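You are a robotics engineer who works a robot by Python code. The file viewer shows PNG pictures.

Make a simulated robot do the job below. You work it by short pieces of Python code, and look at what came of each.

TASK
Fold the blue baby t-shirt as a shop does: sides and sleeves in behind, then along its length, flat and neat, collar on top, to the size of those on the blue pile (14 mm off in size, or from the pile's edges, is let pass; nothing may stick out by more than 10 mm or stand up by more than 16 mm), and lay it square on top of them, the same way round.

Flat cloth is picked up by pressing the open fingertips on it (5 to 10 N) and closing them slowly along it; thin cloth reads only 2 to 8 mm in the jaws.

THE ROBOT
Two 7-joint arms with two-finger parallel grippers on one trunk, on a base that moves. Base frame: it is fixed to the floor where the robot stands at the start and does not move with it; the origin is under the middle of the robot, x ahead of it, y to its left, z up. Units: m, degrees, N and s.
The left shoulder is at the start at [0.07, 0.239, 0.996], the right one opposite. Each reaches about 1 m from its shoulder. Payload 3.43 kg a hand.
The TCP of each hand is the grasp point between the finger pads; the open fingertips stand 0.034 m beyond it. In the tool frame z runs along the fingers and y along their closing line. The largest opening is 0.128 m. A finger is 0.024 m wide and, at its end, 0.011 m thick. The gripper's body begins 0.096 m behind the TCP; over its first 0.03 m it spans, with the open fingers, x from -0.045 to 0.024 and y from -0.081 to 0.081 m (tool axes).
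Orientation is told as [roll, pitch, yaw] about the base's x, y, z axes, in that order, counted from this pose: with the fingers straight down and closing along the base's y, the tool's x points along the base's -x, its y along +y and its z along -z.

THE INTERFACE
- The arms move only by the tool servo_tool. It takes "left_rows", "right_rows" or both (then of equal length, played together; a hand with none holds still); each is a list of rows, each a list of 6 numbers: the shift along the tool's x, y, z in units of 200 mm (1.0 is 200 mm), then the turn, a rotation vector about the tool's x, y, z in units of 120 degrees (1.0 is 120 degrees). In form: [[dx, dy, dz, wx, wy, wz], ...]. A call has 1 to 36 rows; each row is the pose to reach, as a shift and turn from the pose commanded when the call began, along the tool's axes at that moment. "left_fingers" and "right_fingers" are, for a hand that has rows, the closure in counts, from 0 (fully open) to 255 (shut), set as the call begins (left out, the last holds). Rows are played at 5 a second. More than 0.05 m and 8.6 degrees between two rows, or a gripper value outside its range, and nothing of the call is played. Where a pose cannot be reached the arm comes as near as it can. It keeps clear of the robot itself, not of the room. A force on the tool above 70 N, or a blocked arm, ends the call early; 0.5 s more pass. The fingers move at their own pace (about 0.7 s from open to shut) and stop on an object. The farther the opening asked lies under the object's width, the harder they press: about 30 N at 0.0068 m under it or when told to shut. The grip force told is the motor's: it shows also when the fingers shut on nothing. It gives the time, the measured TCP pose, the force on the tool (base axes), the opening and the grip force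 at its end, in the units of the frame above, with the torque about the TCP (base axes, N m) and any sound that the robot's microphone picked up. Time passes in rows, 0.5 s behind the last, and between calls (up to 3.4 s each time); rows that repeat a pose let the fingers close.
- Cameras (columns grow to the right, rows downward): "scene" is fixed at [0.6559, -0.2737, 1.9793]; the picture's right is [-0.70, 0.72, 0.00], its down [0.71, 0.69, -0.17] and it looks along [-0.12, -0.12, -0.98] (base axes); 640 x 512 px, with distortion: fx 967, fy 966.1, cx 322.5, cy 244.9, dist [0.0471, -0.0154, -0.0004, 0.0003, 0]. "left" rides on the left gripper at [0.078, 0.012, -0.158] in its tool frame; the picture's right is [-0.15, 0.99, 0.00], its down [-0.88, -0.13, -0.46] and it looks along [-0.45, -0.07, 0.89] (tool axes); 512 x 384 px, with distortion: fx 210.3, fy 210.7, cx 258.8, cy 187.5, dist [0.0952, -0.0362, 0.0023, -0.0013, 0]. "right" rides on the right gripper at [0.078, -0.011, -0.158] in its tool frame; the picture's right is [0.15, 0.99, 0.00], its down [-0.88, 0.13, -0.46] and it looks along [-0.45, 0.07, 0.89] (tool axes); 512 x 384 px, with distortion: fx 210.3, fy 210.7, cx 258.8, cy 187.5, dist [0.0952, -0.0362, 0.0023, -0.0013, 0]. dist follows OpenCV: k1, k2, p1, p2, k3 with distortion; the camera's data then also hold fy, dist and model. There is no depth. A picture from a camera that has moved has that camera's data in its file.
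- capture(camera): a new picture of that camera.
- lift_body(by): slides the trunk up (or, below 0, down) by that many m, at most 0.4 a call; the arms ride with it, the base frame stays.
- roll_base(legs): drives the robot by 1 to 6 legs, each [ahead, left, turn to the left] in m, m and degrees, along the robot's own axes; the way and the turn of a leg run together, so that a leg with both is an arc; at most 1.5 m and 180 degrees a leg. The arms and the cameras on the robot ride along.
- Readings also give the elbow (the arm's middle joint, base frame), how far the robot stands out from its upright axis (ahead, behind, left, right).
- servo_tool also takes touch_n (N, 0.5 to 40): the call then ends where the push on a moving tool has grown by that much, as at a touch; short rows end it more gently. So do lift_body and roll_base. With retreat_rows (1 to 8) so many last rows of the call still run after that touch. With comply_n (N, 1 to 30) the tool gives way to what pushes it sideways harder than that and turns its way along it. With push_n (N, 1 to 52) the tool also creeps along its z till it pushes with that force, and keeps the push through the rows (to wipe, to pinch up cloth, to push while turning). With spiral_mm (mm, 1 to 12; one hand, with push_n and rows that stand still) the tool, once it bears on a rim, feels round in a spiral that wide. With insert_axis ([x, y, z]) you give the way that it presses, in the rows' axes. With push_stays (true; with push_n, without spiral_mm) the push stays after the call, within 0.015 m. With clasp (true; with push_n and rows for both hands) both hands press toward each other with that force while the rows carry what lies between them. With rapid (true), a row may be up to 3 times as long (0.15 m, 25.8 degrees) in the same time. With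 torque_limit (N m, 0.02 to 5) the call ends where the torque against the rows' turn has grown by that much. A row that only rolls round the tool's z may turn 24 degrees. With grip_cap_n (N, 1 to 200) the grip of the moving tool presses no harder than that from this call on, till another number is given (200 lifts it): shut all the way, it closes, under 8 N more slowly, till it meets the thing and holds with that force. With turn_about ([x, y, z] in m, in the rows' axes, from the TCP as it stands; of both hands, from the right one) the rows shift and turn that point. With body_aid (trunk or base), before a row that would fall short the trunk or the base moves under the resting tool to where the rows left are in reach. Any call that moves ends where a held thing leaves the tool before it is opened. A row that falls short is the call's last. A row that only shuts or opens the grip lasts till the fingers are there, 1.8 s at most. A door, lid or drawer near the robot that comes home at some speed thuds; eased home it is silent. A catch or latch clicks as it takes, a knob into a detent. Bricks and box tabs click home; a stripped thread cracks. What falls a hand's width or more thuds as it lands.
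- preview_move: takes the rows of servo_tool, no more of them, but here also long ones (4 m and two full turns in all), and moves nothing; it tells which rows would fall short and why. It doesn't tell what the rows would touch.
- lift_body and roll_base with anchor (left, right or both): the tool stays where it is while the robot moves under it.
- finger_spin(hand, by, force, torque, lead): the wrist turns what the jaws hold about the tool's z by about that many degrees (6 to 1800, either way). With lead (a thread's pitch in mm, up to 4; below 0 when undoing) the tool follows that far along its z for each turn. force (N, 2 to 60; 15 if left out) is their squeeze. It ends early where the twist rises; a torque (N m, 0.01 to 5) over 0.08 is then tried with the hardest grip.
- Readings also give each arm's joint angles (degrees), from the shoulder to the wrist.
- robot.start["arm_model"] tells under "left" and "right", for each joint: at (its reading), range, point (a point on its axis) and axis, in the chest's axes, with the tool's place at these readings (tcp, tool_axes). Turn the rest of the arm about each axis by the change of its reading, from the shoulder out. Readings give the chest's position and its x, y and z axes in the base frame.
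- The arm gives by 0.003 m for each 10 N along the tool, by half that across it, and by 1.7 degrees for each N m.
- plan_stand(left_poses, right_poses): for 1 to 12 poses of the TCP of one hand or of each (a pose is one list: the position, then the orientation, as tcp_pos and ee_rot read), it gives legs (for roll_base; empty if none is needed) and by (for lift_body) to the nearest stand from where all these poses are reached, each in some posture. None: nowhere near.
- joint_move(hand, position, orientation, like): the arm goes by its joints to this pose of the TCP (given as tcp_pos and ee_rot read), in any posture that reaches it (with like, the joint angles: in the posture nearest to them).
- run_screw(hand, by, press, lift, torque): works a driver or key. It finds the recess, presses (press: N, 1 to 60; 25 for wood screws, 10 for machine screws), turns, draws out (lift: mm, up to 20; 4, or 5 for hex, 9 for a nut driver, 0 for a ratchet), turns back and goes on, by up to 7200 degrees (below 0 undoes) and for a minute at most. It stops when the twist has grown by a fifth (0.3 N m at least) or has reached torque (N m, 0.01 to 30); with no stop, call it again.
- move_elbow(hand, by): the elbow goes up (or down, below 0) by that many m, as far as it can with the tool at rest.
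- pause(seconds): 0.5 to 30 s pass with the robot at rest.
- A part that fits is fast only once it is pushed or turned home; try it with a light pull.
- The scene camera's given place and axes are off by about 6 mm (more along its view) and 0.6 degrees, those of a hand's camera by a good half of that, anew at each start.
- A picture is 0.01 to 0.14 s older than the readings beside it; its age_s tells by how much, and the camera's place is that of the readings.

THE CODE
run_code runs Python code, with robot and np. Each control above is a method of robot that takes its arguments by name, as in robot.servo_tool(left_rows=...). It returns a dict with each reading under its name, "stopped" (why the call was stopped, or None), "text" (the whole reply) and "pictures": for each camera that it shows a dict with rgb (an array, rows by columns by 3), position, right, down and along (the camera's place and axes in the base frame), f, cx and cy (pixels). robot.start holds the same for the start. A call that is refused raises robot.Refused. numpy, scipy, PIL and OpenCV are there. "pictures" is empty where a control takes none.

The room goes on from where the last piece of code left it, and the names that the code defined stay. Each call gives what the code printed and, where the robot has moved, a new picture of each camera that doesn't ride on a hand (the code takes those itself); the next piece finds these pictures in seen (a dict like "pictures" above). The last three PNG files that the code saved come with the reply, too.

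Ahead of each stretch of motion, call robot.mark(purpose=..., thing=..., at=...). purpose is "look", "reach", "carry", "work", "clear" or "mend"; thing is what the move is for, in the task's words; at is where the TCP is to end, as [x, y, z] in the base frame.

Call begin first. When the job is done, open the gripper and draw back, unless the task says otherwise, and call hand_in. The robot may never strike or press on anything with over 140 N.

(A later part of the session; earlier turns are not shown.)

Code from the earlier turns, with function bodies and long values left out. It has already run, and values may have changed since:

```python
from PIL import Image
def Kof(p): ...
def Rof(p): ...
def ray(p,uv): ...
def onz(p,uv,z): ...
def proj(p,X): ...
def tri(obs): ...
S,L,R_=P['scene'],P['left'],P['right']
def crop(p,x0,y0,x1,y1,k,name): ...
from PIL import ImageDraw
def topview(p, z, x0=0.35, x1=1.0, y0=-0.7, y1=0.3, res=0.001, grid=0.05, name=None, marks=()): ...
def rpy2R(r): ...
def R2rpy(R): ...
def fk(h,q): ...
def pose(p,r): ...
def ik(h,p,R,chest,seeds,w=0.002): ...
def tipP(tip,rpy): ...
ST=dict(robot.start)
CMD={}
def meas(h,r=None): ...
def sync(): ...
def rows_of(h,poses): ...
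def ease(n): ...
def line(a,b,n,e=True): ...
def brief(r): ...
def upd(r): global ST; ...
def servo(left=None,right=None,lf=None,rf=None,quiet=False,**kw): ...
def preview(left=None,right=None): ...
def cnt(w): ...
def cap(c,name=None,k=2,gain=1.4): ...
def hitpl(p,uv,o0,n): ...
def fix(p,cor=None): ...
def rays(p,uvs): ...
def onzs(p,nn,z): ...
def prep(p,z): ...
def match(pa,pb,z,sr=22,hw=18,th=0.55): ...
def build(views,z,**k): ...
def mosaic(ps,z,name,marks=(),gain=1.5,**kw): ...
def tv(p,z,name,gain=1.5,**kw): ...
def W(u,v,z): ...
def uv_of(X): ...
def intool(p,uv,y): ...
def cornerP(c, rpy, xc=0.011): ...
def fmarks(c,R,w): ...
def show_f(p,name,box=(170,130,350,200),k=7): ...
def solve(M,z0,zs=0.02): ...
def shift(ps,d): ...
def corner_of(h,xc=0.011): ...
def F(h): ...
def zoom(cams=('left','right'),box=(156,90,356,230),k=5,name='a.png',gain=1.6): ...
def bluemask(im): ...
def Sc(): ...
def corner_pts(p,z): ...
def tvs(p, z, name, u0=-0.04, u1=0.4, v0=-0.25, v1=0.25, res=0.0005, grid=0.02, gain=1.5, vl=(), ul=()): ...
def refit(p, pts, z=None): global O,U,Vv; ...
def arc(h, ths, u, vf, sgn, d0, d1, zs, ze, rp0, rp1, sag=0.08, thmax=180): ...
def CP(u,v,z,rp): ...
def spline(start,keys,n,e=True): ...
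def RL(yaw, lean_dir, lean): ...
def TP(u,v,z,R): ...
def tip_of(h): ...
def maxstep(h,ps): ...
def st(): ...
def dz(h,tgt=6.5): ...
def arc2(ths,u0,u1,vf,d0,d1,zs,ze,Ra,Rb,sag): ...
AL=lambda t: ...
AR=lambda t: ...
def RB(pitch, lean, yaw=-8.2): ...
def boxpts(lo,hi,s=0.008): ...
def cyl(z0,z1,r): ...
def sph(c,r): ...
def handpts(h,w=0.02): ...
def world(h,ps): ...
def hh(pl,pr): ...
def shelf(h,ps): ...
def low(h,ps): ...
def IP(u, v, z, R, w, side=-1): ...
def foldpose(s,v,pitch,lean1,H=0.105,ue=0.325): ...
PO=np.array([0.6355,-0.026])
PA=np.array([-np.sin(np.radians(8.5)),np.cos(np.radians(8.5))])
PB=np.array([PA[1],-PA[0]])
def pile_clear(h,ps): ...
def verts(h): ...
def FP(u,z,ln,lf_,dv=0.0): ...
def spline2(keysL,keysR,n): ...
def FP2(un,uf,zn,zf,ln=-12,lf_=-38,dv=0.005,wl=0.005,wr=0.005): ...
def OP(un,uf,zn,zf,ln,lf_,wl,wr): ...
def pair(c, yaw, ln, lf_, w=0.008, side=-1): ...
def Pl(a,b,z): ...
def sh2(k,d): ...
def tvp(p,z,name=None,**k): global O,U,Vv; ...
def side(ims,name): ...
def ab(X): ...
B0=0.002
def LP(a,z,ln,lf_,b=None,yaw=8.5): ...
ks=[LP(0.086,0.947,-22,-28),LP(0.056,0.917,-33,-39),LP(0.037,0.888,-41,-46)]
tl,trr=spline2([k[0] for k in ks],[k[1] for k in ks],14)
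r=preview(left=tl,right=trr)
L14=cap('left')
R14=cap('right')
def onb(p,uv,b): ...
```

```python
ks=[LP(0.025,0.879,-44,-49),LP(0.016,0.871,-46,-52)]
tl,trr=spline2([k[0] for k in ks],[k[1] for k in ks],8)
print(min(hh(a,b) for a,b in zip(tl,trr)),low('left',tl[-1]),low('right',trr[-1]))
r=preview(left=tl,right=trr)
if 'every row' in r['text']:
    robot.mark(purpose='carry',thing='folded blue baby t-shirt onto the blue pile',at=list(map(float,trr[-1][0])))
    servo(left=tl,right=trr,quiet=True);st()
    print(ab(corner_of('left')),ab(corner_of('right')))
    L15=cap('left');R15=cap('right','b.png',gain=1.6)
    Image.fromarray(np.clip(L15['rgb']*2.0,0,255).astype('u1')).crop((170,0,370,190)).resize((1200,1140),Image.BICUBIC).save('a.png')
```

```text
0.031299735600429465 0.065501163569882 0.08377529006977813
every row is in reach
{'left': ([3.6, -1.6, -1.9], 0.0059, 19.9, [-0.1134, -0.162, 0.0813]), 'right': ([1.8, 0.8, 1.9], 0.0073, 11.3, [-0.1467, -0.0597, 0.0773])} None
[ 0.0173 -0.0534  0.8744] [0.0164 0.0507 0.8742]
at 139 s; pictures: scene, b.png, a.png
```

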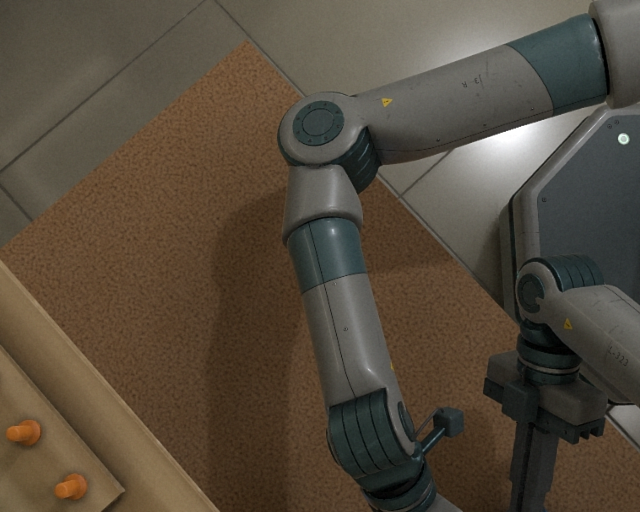

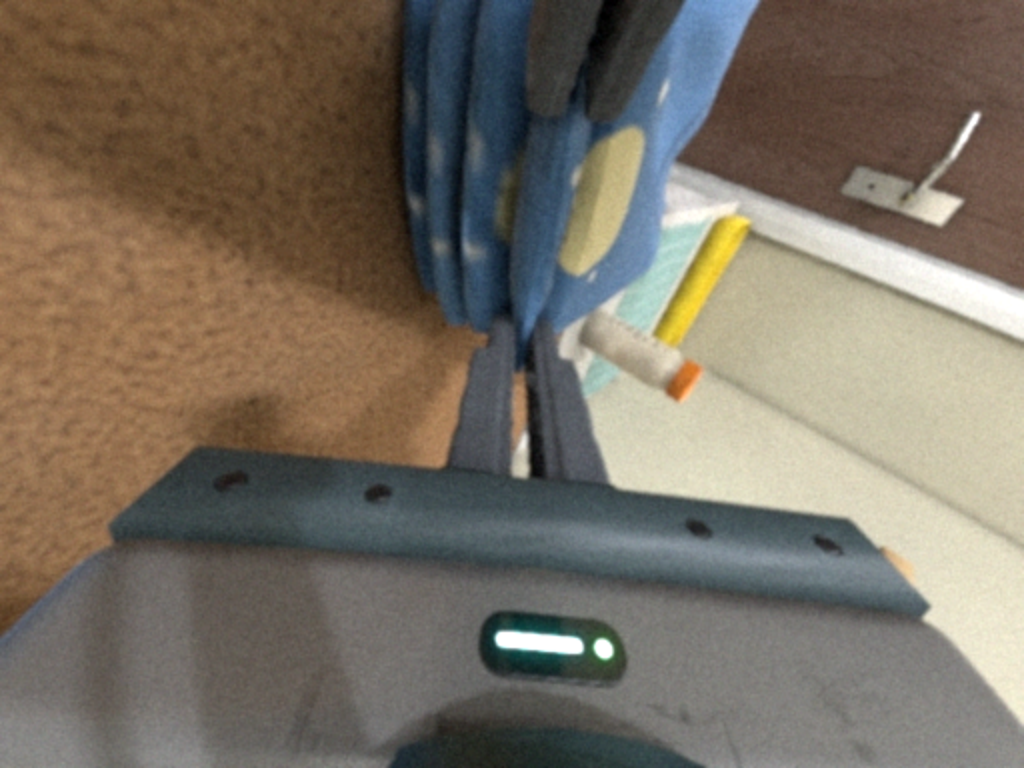

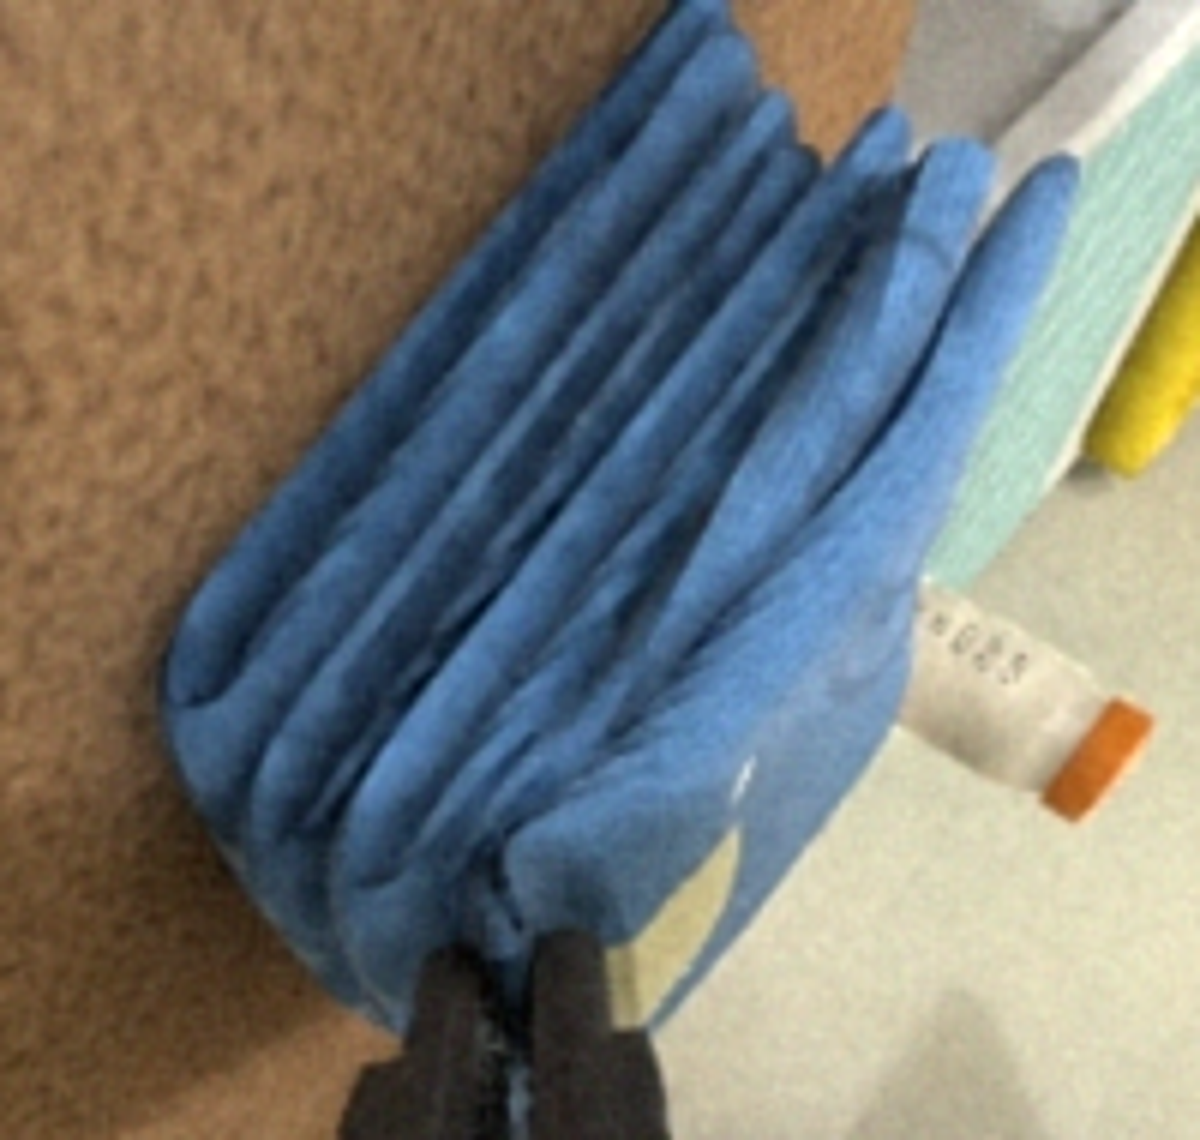

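```python
for nm,uv in [('my shoulder',(347.5,26.3)),('my hem',(330,23.3)),('pile corner',(318.3,17.5)),('my star',(294,129))]:
    print(nm,onb(L15,uv,-0.06),onb(L15,uv,-0.072))
tvp(R15,0.882,'a.png',res=0.0003);
```

```text
my shoulder [ 0.1757 -0.06    0.8695] [ 0.163  -0.072   0.8736]
my hem [ 0.17   -0.06    0.8531] [ 0.1577 -0.072   0.8583]
pile corner [ 0.1696 -0.06    0.8394] [ 0.1573 -0.072   0.8455]
my star [ 0.0595 -0.06    0.8902] [ 0.0542 -0.072   0.8931]
at 139 s; pictures: a.png
```

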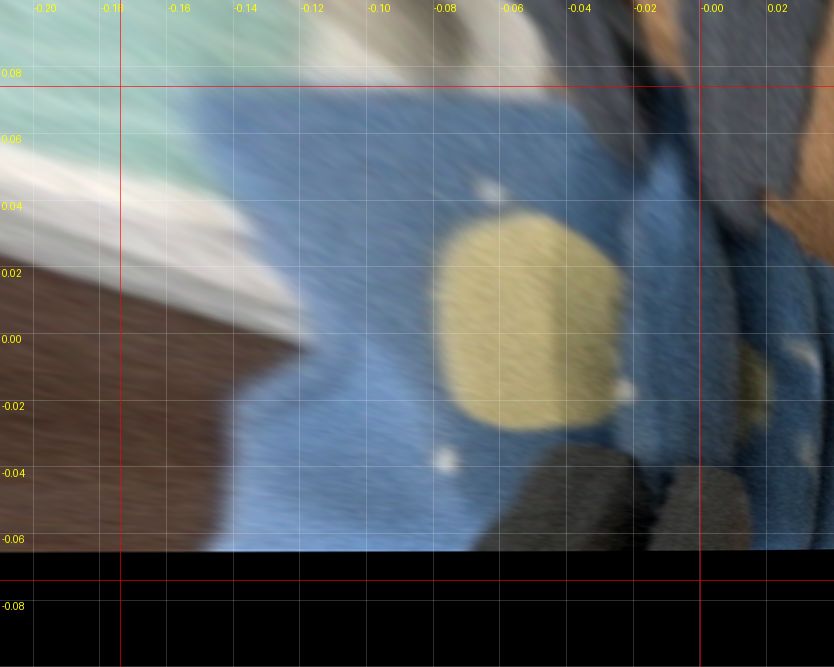

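```python
X,e=tri([(fix(L15),(293.7,129.3)),(fix(R15),(331.7,46))]);print('my star',ab(X),e,'pile star [0.0645 -0.0362 0.8574]')
def yellow(p,box):
    im=p['rgb'].astype(float);m=(im[...,0]>im[...,2]*1.15)&(im[...,1]>im[...,0]*0.88);mm=np.zeros_like(m);mm[box[1]:box[3],box[0]:box[2]]=m[box[1]:box[3],box[0]:box[2]]
    return np.argwhere(mm)[:,::-1]
Y=yellow(R15,(275,55,325,140));Q=np.array([ab(x) for x in onzs(fix(R15),rays(R15,Y),X[2])]);print('my moon a',Q[:,0].min(),Q[:,0].max(),'b',Q[:,1].min(),Q[:,1].max())
Y=yellow(L,(262,76,318,135));Q=np.array([ab(x) for x in onzs(fix(L),rays(L,Y),0.857)]);print('pile moon a',Q[:,0].min(),Q[:,0].max(),'b',Q[:,1].min(),Q[:,1].max())
```

```text
my star [ 0.0683 -0.0395  0.8856] [0.00022743652649767594, 0.0002274365264978715] pile star [0.0645 -0.0362 0.8574]
my moon a 0.0178 0.0693 b -0.0305 0.03
pile moon a -0.0004 0.0687 b -0.0278 0.0282
at 139 s; pictures: none, as the robot has not moved
```

```python
def LPw(a,z,ln,lf_,w): return pair(Pl(a,B0,z),8.5,ln,lf_,w=w)
ks=[LPw(0.012,0.872,-46,-52,0.019),LPw(-0.008,0.872,-46,-52,0.019),LPw(-0.04,0.874,-45,-51,0.019)]
tl,trr=spline2([k[0] for k in ks],[k[1] for k in ks],10)
r=preview(left=tl,right=trr)
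if 'every row' in r['text']:
    robot.mark(purpose='clear',thing='folded blue baby t-shirt',at=list(map(float,trr[-1][0])))
    servo(left=tl,right=trr,lf=cnt(0.019),rf=cnt(0.02),quiet=True);st()
    L16=cap('left');R16=cap('right','b.png',gain=1.6)
    Image.fromarray(np.clip(L16['rgb']*2.0,0,255).astype('u1')).crop((200,0,400,190)).resize((1200,1140),Image.BICUBIC).save('a.png')
```

```text
every row is in reach
{'left': ([3.5, -2.9, -2.9], 0.0189, 0.1, [-0.0637, -0.1475, 0.0883]), 'right': ([1.8, 0.7, 1.3], 0.0203, 0.1, [-0.0968, -0.0444, 0.0846])} None
at 145 s; pictures: scene, b.png, a.png
```

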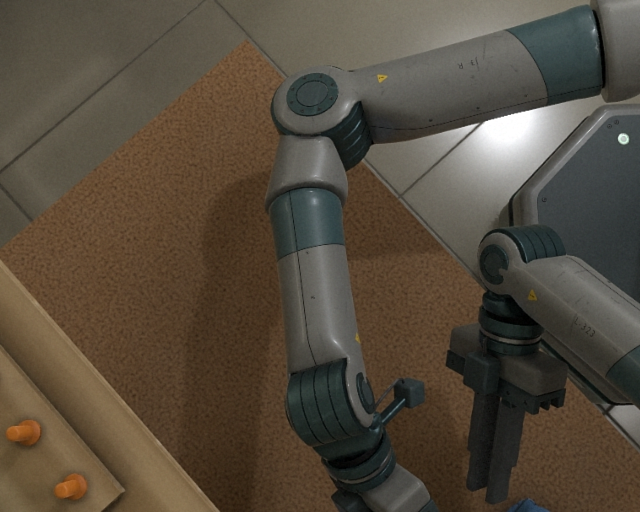

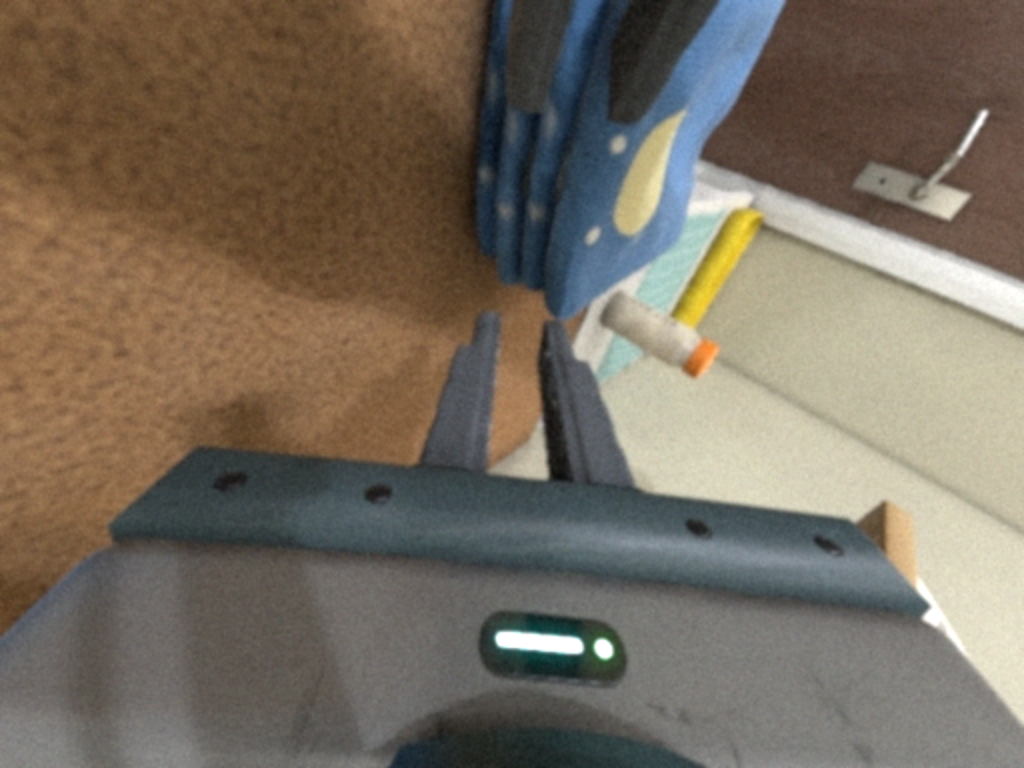

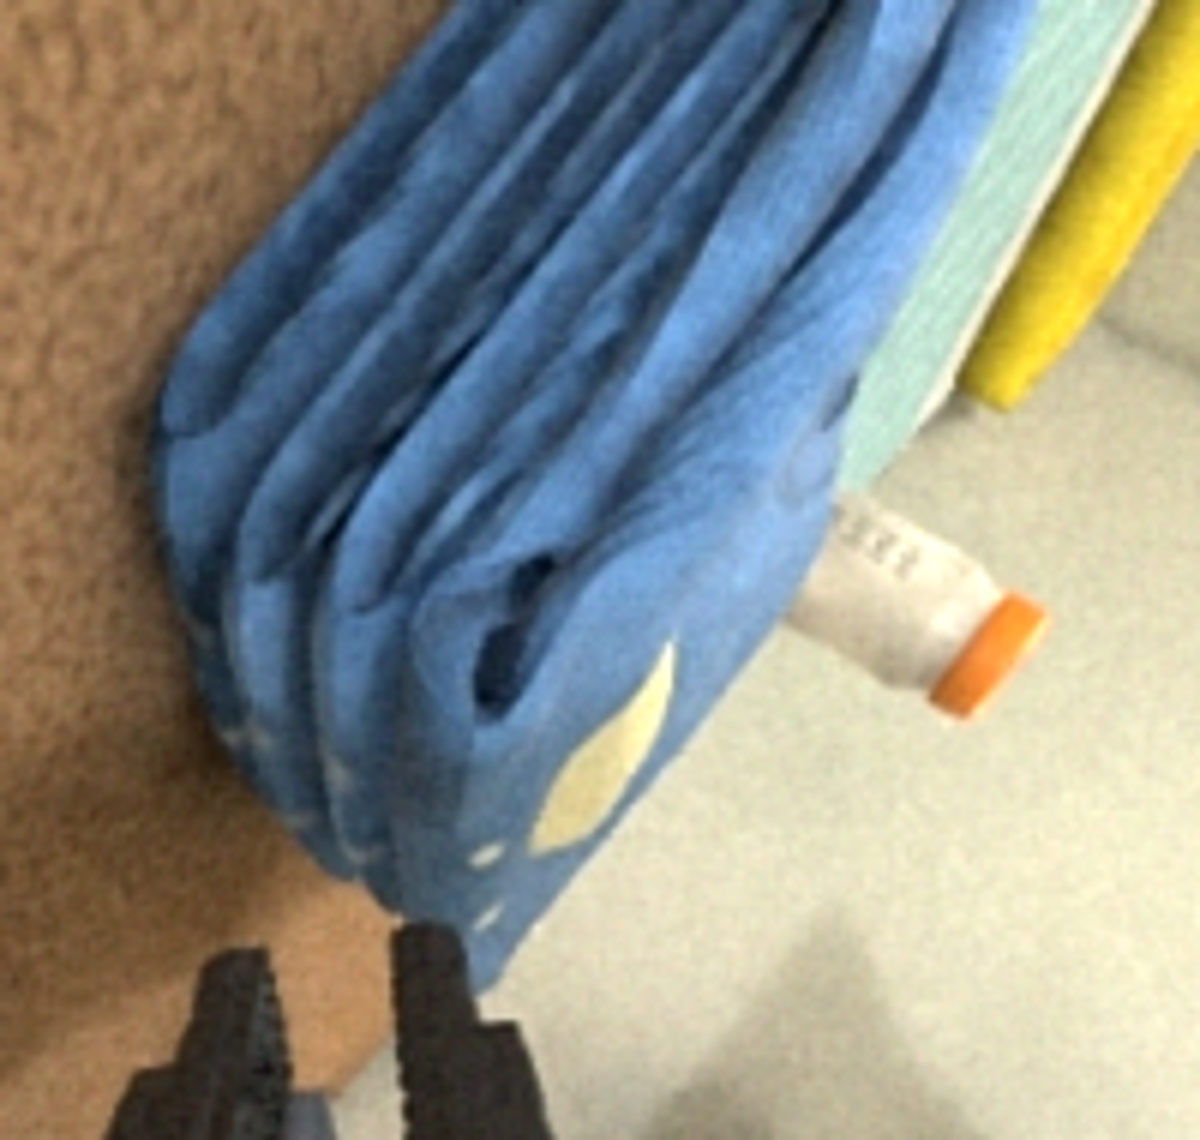

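```python
fl=(np.array([0.50,0.07,0.97]),RB(-45,0,8.5));fr=(np.array([0.70,0.05,1.03]),RB(-6,-4,8.5))
kl=[(CMD['left'][0]+[-0.03,-0.005,0.045],RB(-50,-34,8.5)),(np.array([0.50,-0.01,0.97]),RB(-47,-12,8.5)),fl]
kr=[(CMD['right'][0]+[0.004,-0.005,0.055],RB(-17,-40,8.5)),(np.array([0.70,-0.01,1.01]),RB(-10,-17,8.5)),fr]
tl,trr=spline2(kl,kr,14)
HP={h:handpts(h,0.128) for h in('left','right')}
print([round(hh(a,b),3) for a,b in zip(tl,trr)],min(shelf('right',b) for b in trr),maxstep('left',tl),maxstep('right',trr))
def stack_clear(h,ps):
    X=world(h,ps);d=X[:,:2]-PO;a=d@PA;b=d@PB
    return np.sqrt(np.maximum(0,np.maximum(-0.012-a,a-0.185))**2+np.maximum(0,abs(b)-0.08)**2+np.maximum(0,X[:,2]-0.892)**2).min()
print([round(stack_clear('left',a),3) for a in tl],[round(stack_clear('right',a),3) for a in trr])
r=preview(left=tl,right=trr)
```

```text
[np.float64(0.039), np.float64(0.049), np.float64(0.06), np.float64(0.071), np.float64(0.086), np.float64(0.102), np.float64(0.117), np.float64(0.129), np.float64(0.136), np.float64(0.141), np.float64(0.146), np.float64(0.149), np.float64(0.152), np.float64(0.154)] 0.05333438199090923 (np.float64(0.025), np.float64(4.7)) (np.float64(0.023), np.float64(5.1))
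[np.float64(0.015), np.float64(0.024), np.float64(0.033), np.float64(0.04), np.float64(0.044), np.float64(0.046), np.float64(0.048), np.float64(0.049), np.float64(0.049), np.float64(0.048), np.float64(0.048), np.float64(0.05), np.float64(0.051), np.float64(0.052)] [np.float64(0.019), np.float64(0.03), np.float64(0.041), np.float64(0.052), np.float64(0.059), np.float64(0.062), np.float64(0.064), np.float64(0.068), np.float64(0.073), np.float64(0.079), np.float64(0.084), np.float64(0.089), np.float64(0.094), np.float64(0.098)]
every row is in reach
at 145 s; pictures: scene
```

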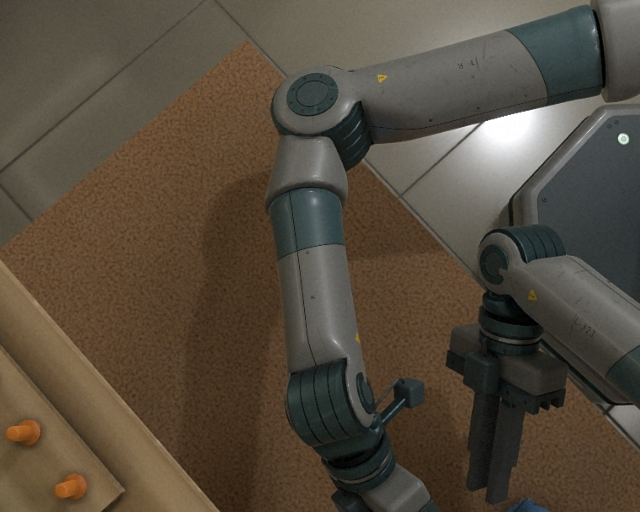

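```python
robot.mark(purpose='clear',thing='folded blue baby t-shirt on the blue pile',at=list(map(float,fr[0])))
servo(left=tl,right=trr,lf=0,rf=0)
L17=cap('left','b.png',gain=1.6);R17=cap('right','c.png',gain=1.5)
side([tvp(R17,0.875,res=0.0004),tvp(L,0.851,res=0.0004)],'a.png')
```

```text
t 149.6 stopped None
  left [0.5003, 0.0692, 0.9699] [0.3, -45.1, 8.1] F [1.3, -0.4, -3.0] w 0.1281 g 0.1 q [131.3, 19.5, -103.3, 136.4, 79.7, -87.7, 123.3] el [0.383, 0.353, 1.265]
  right [0.6996, 0.0486, 1.0301] [4.1, -6.1, 8.1] F [0.5, -0.8, 0.1] w 0.1277 g 0.1 q [108.7, 1.3, -77.5, 54.4, -83.7, 103.8, -132.0] el [0.475, -0.217, 1.142]
  chest [0.0037, -0.0014, 0.9967] ["left joints allow a turn about the tool's z of: [300.0, -50.0]", "right joints allow a turn about the tool's z of: [310.0, -40.0]"]
at 150 s; pictures: scene, b.png, c.png, a.png
```

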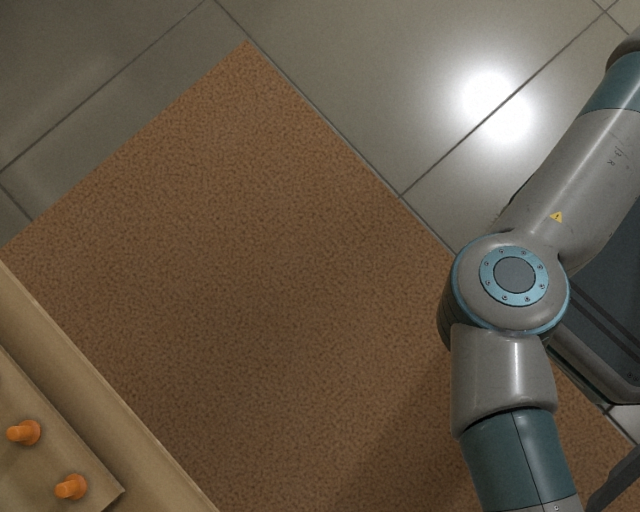

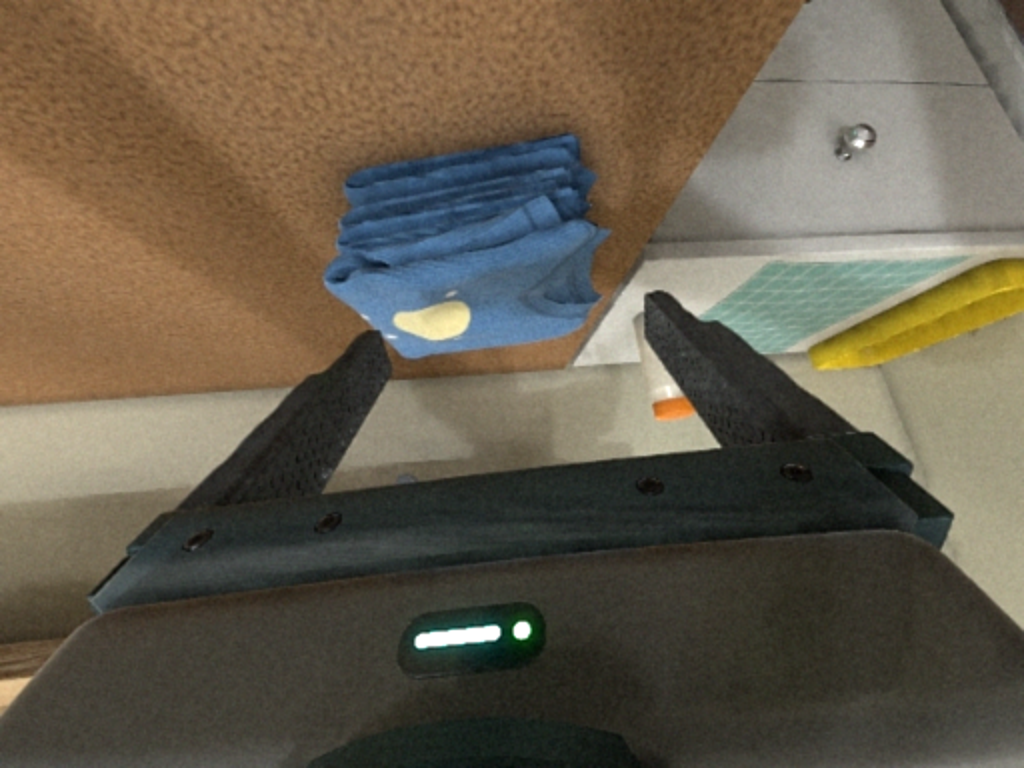

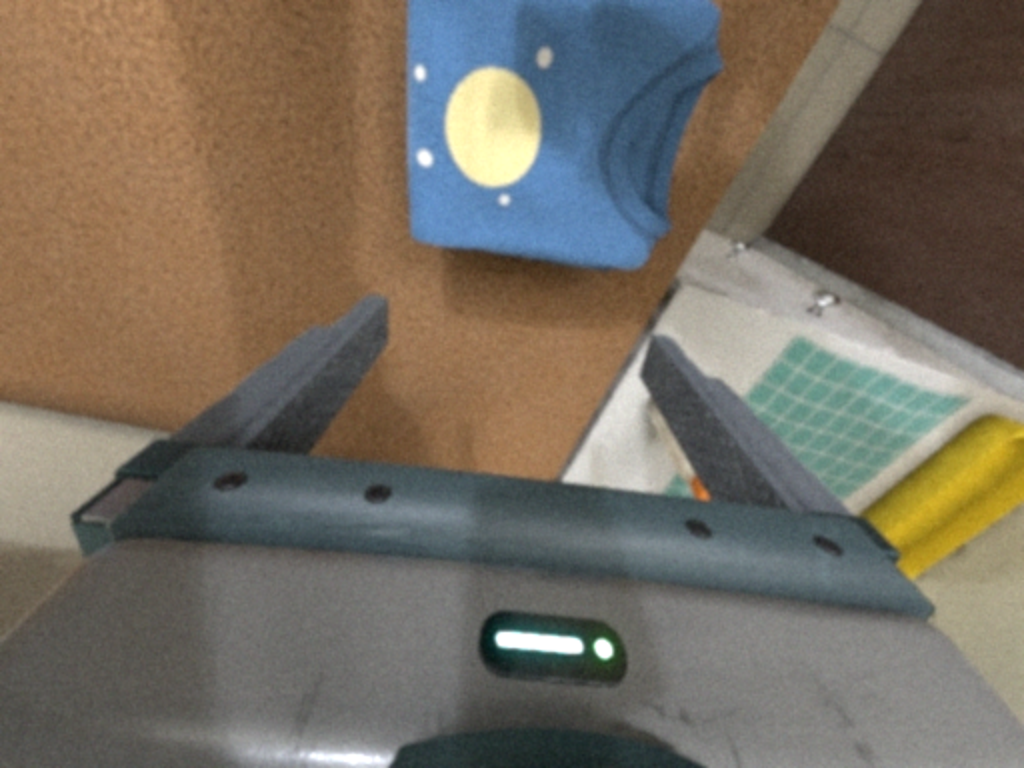

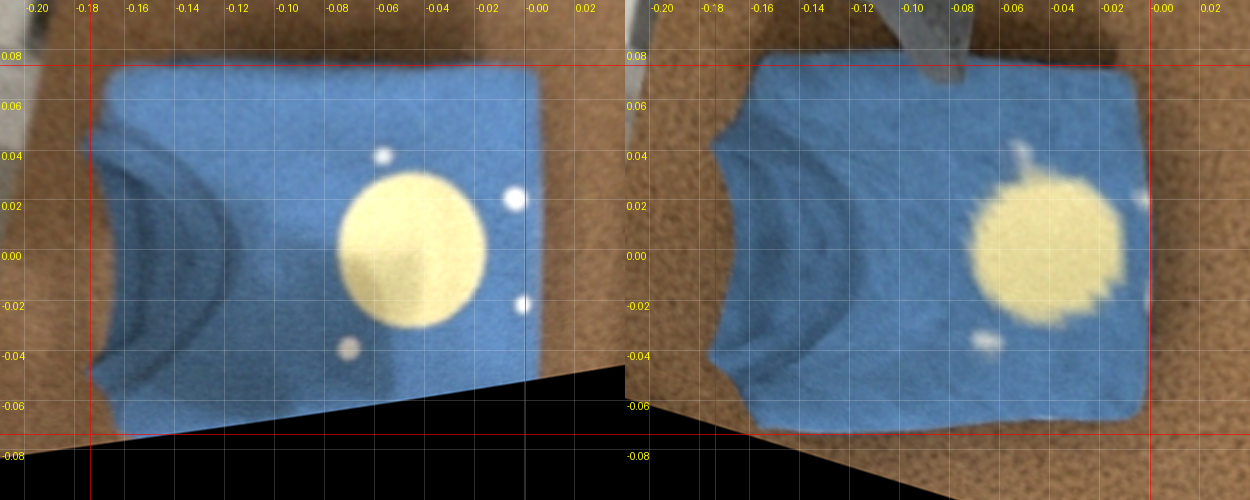

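```python
def avg(c,n=6):
    ps=[cap(c) for _ in range(n)];p=dict(ps[0]);p['rgb']=np.mean([q['rgb'].astype(float) for q in ps],0);return p
L17=avg('left');R17=avg('right')
def cropg(p,box,k,name,gain=1.9,step=10):
    I=Image.fromarray(np.clip(p['rgb']*gain,0,255).astype('u1')).crop(box).resize(((box[2]-box[0])*k,(box[3]-box[1])*k),Image.BICUBIC);d=ImageDraw.Draw(I,'RGBA')
    for x in range(-(-box[0]//step)*step,box[2],step):d.line([((x-box[0]+.5)*k,0),((x-box[0]+.5)*k,8)],fill=(255,255,0));d.text(((x-box[0]+.5)*k+2,8),str(x),fill=(255,255,0))
    for y in range(-(-box[1]//step)*step,box[3],step):d.line([(0,(y-box[1]+.5)*k),(8,(y-box[1]+.5)*k)],fill=(255,255,0));d.text((10,(y-box[1]+.5)*k-4),str(y),fill=(255,255,0))
    I.save(name)
cropg(L17,(155,60,315,185),8,'a.png');cropg(R17,(195,0,370,140),7,'b.png',gain=1.5)
```

```text
at 150 s; pictures: a.png, b.png
```

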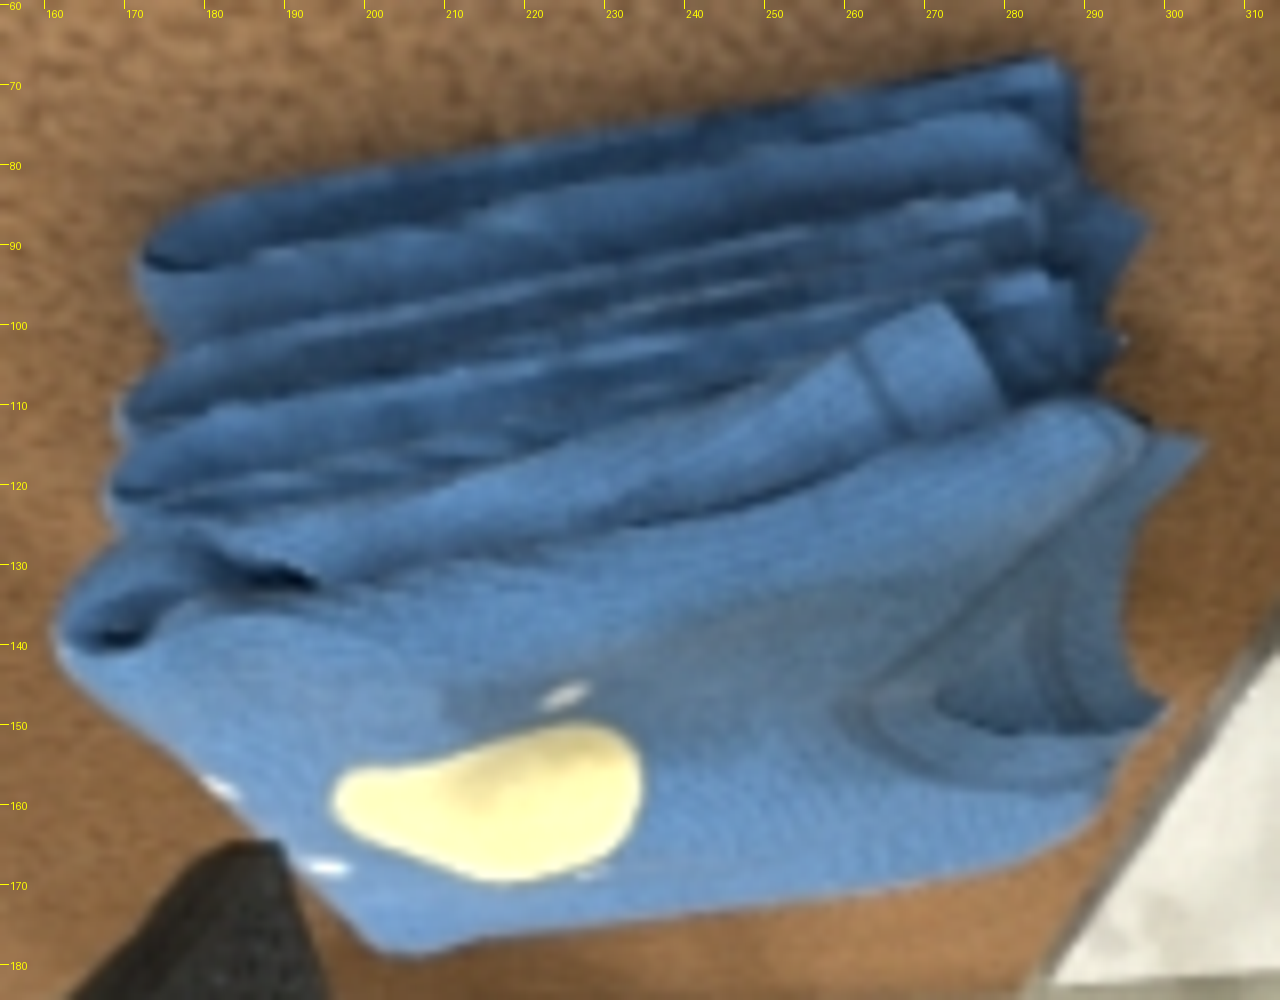

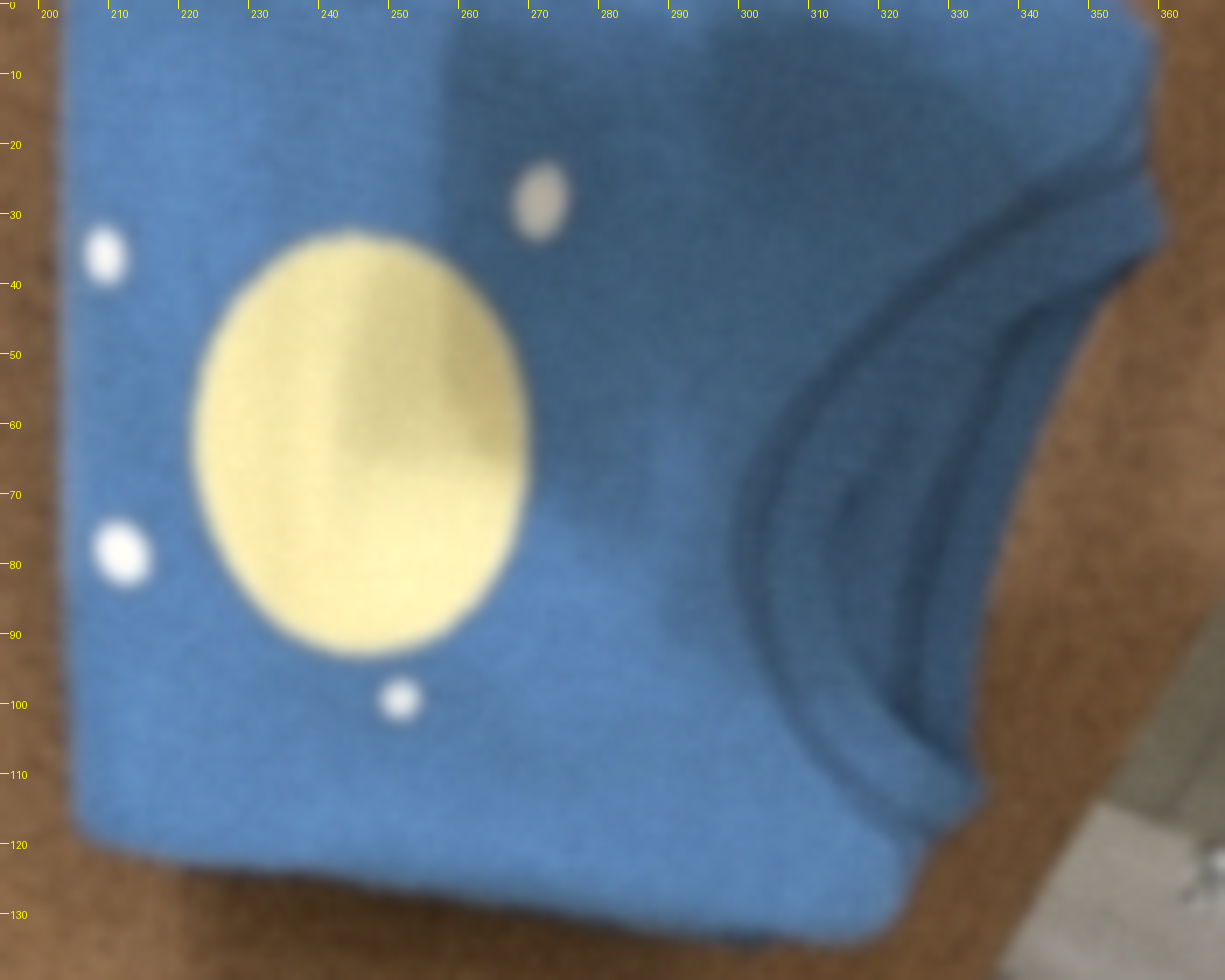

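```python
for nm,obs in [('star',[(L17,(225.2,146.3)),(R17,(271.8,28.2))]),('nose star n',[(L17,(182,158)),(R17,(209.6,36))]),('nose star f',[(L17,(195.3,167.8)),(R17,(212,78.5))]),('far star',[(L17,(228.5,168.7)),(R17,(251.7,99.4))]),('tip n',[(L17,(305,114.5)),(R17,(361,33))]),('tip f',[(L17,(300.3,147.5)),(R17,(335.5,112))]),('front collar',[(L17,(263,148)),(R17,(303,77))]),('far nose corner',[(L17,(203,178)),(R17,(206,118))]),('far shoulder',[(L17,(288,164.5)),(R17,(320,132))]),
 ('hem corner low',[(L17,(271.5,97.5)),(L15,(325.5,23.3))]),('hem corner up',[(L17,(279,109)),(L15,(335,26))]),('hem stitch low',[(L17,(261.5,103)),(L15,(314,40))]),('hem stitch up',[(L17,(267.5,113.5)),(L15,(329,46))]),('near shoulder',[(L17,(292,110)),(L15,(347.5,26.3))]),('near nose loop',[(L17,(168.5,139)),(L16,(282.5,113))]),('pile3 nose',[(L17,(168,121)),(L16,(258.5,101.3))]),('pile1 nose',[(L17,(172,92)),(L16,(227.5,72))]),('pile3 corner',[(L17,(285,94)),(L15,(318.3,17.5))])]:
    X,e=tri([(fix(p),uv) for p,uv in obs]);print(nm,ab(X),np.round(e[0],4))
cropg(L15,(290,0,360,70),14,'a.png',gain=2.0)
```

```text
star [ 0.0705 -0.0386  0.8847] 0.0009
nose star n [ 0.0028 -0.0216  0.8844] 0.0007
nose star f [0.0056 0.0197 0.883 ] 0.0008
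far star [0.0569 0.0359 0.8853] 0.0007
tip n [ 0.1812 -0.0501  0.8627] 0.0005
tip f [0.1835 0.042  0.862 ] 0.0001
front collar [0.1205 0.003  0.8732] 0.0005
far nose corner [-0.0009  0.0691  0.8823] 0.002
far shoulder [0.1617 0.0683 0.8794] 0.001
hem corner low [ 0.1399 -0.0881  0.8613] 0.0007
hem corner up [ 0.1478 -0.08    0.8688] 0.0017
hem stitch low [ 0.1279 -0.0808  0.8598] 0.0001
hem stitch up [ 0.1333 -0.0771  0.8727] 0.0004
near shoulder [ 0.1619 -0.0745  0.8729] 0.0017
near nose loop [ 0.0097 -0.0702  0.8816] 0.0009
pile3 nose [ 0.0073 -0.0678  0.8546] 0.0004
pile1 nose [ 0.013  -0.0691  0.8119] 0.0008
pile3 corner [ 0.1578 -0.0717  0.8452] 0.0001
at 150 s; pictures: a.png
```

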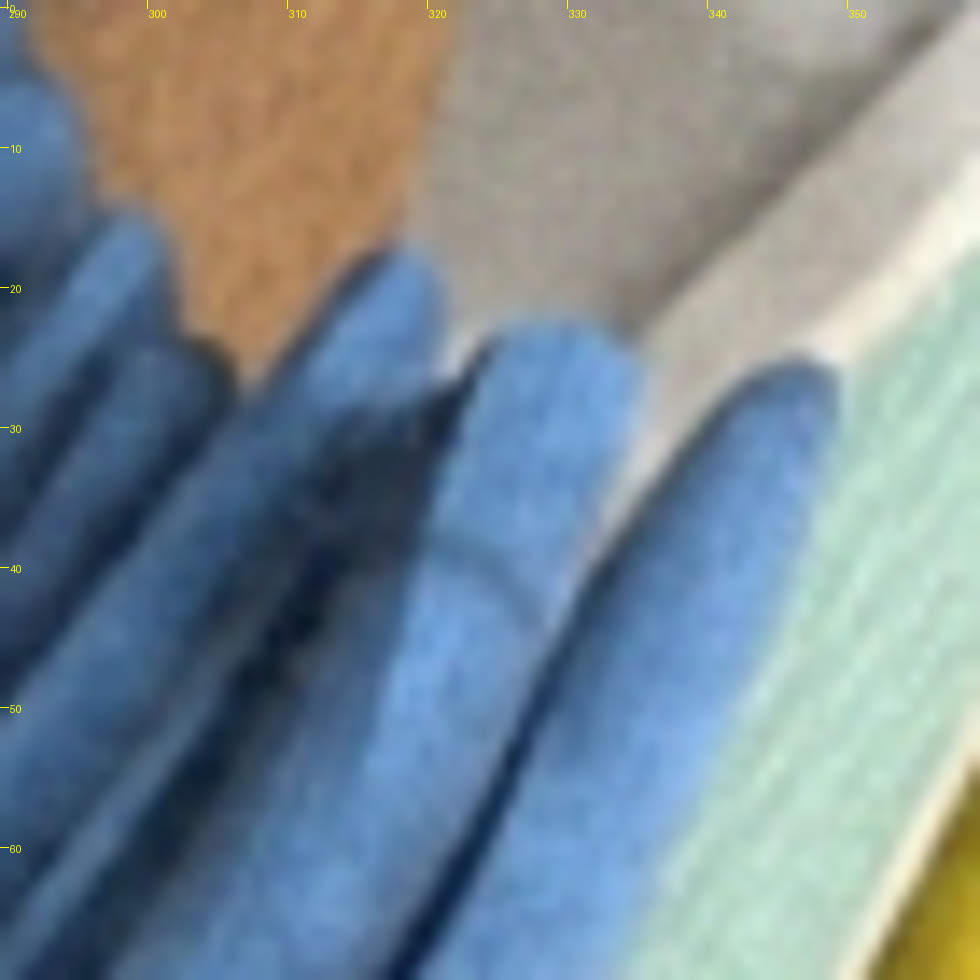

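```python
def KP(a,b,z,R,xs):
    # the fingertips' edge on tool side xs (x sign), midway between the fingers, at (a,b,z) of the pile's frame
    return (Pl(a,b,z)-R@np.array([0.012*xs,0,0.034]),R)
RT=RB(-10,0,8.5);RN=rpy2R([0,0,-81.5])
t0=KP(0.127,-0.102,0.858,RT,-1)
kl=[KP(0.115,-0.108,0.905,RB(-22,0,8.5),-1),t0]
kr=[KP(0.04,0.03,0.99,rpy2R([0,0,-35]),1),KP(0.025,0.002,0.965,RN,1)]
tl=spline(CMD['left'],kl,14);trr=spline(CMD['right'],kr,14)
HP={'left':handpts('left',0.02),'right':handpts('right',0.1)}
print([round(hh(a,b),3) for a,b in zip(tl,trr)],min(shelf('right',b) for b in trr),maxstep('left',tl),maxstep('right',trr),[round(stack_clear('left',a),3) for a in tl[-5:]])
r=preview(left=tl+[KP(0.127,-0.07,0.857,RT,-1)]*3,right=trr+[KP(-0.02,0.002,0.93,RN,1),KP(-0.02,0.002,0.86,RN,1),KP(0.11,0.002,0.88,RN,1)])
```

```text
[np.float64(0.152), np.float64(0.151), np.float64(0.149), np.float64(0.143), np.float64(0.137), np.float64(0.134), np.float64(0.132), np.float64(0.118), np.float64(0.103), np.float64(0.088), np.float64(0.075), np.float64(0.064), np.float64(0.055), np.float64(0.048)] 0.056866570443531717 (np.float64(0.008), np.float64(3.6)) (np.float64(0.008), np.float64(8.1)) [np.float64(0.028), np.float64(0.027), np.float64(0.025), np.float64(0.023), np.float64(0.022)]
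every row is in reach
at 150 s; pictures: scene
```

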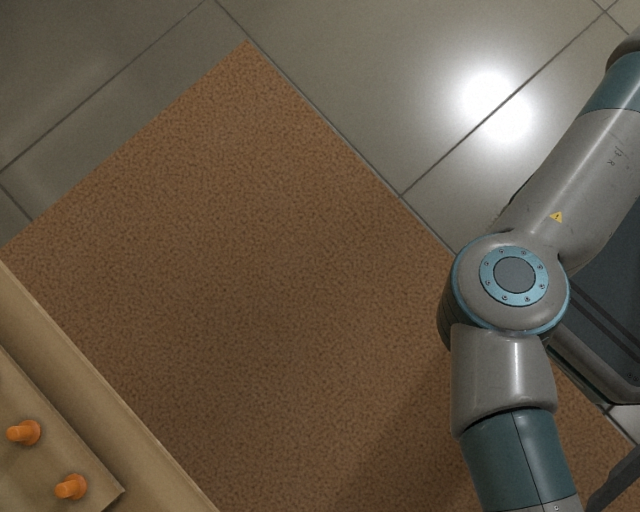

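```python
kr=[KP(0.04,0.03,0.99,rpy2R([0,0,-35]),1),KP(0.015,0.014,0.965,RN,1)]
trr=spline(CMD['right'],kr,14)
robot.mark(purpose='mend',thing='stray hem corner of the folded blue baby t-shirt',at=list(map(float,KP(0.127,-0.071,0.857,RT,-1)[0])))
servo(left=tl,right=trr,lf=cnt(0.016),rf=cnt(0.088),quiet=True);st()
L18=avg('left',3);R18=avg('right',3)
cropg(L18,(120,60,360,230),5,'a.png',gain=1.7,step=20)
side([tvp(R18,0.865,res=0.0004,v0=-0.12),tvp(L18,0.862,res=0.0004,v0=-0.12)],'b.png')
```

```text
{'left': ([-0.4, -0.7, 0.8], 0.0164, 0.1, [-0.2044, -0.2592, 0.0573]), 'right': ([0.7, -0.2, 0.0], 0.0878, 0.1, [-0.1219, -0.1014, 0.1659])} None
at 153 s; pictures: scene, a.png, b.png
```

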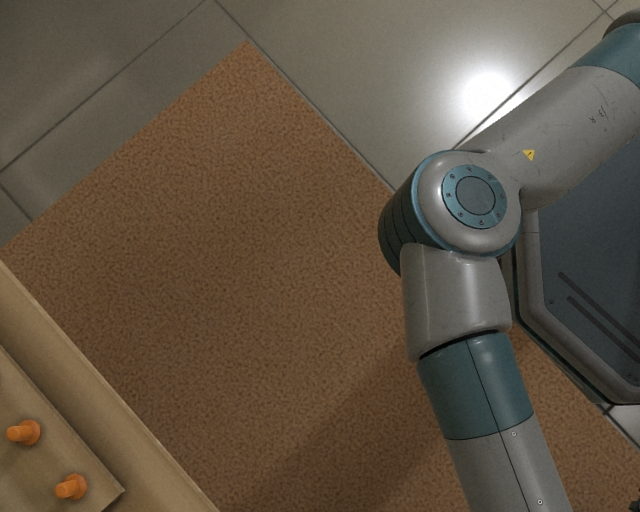

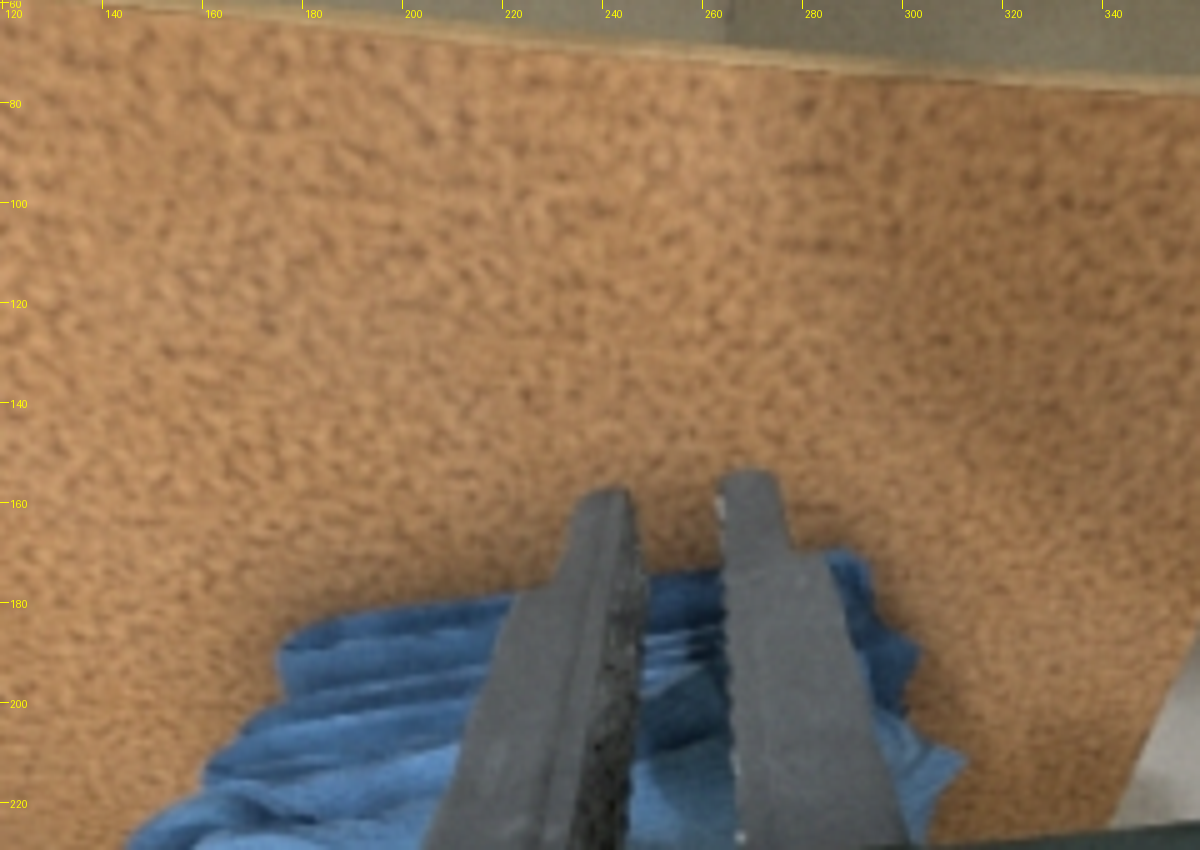

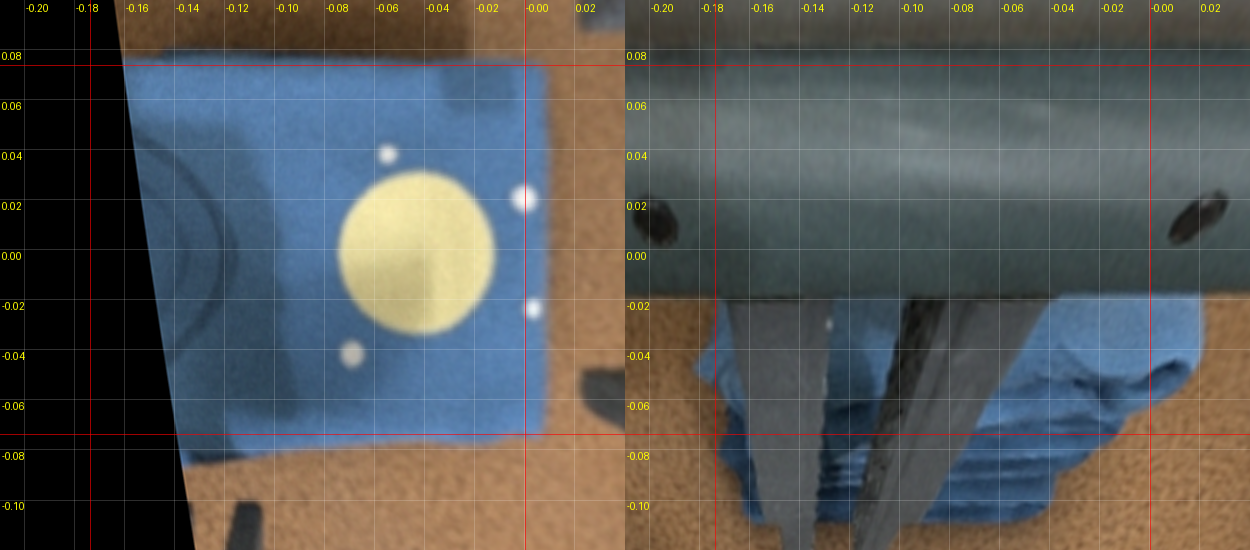

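```python
F0={h:np.array(ST[h+'_ft_force']) for h in('left','right')}
tl=line(CMD['left'],KP(0.129,-0.0725,0.8575,RT,-1),8)
servo(left=tl,quiet=True,touch_n=4);st()
p,R=meas('left');print(ab(p+R@np.array([-0.012,0,0.034])))
R19=avg('right',3);L19=avg('left',3)
side([tvp(R19,0.865,res=0.00025,u0=-0.17,v0=-0.11)],'b.png');cropg(L19,(120,100,360,230),5,'a.png',gain=1.7,step=20)
```

```text
{'left': ([-0.5, 0.1, -0.7], 0.0164, 0.2, [-0.2148, -0.232, 0.0564]), 'right': ([0.2, 0.2, -0.4], 0.0878, 0.0, [-0.1219, -0.1015, 0.166])} None
[ 0.1285 -0.0724  0.8575]
at 155 s; pictures: scene, b.png, a.png
```

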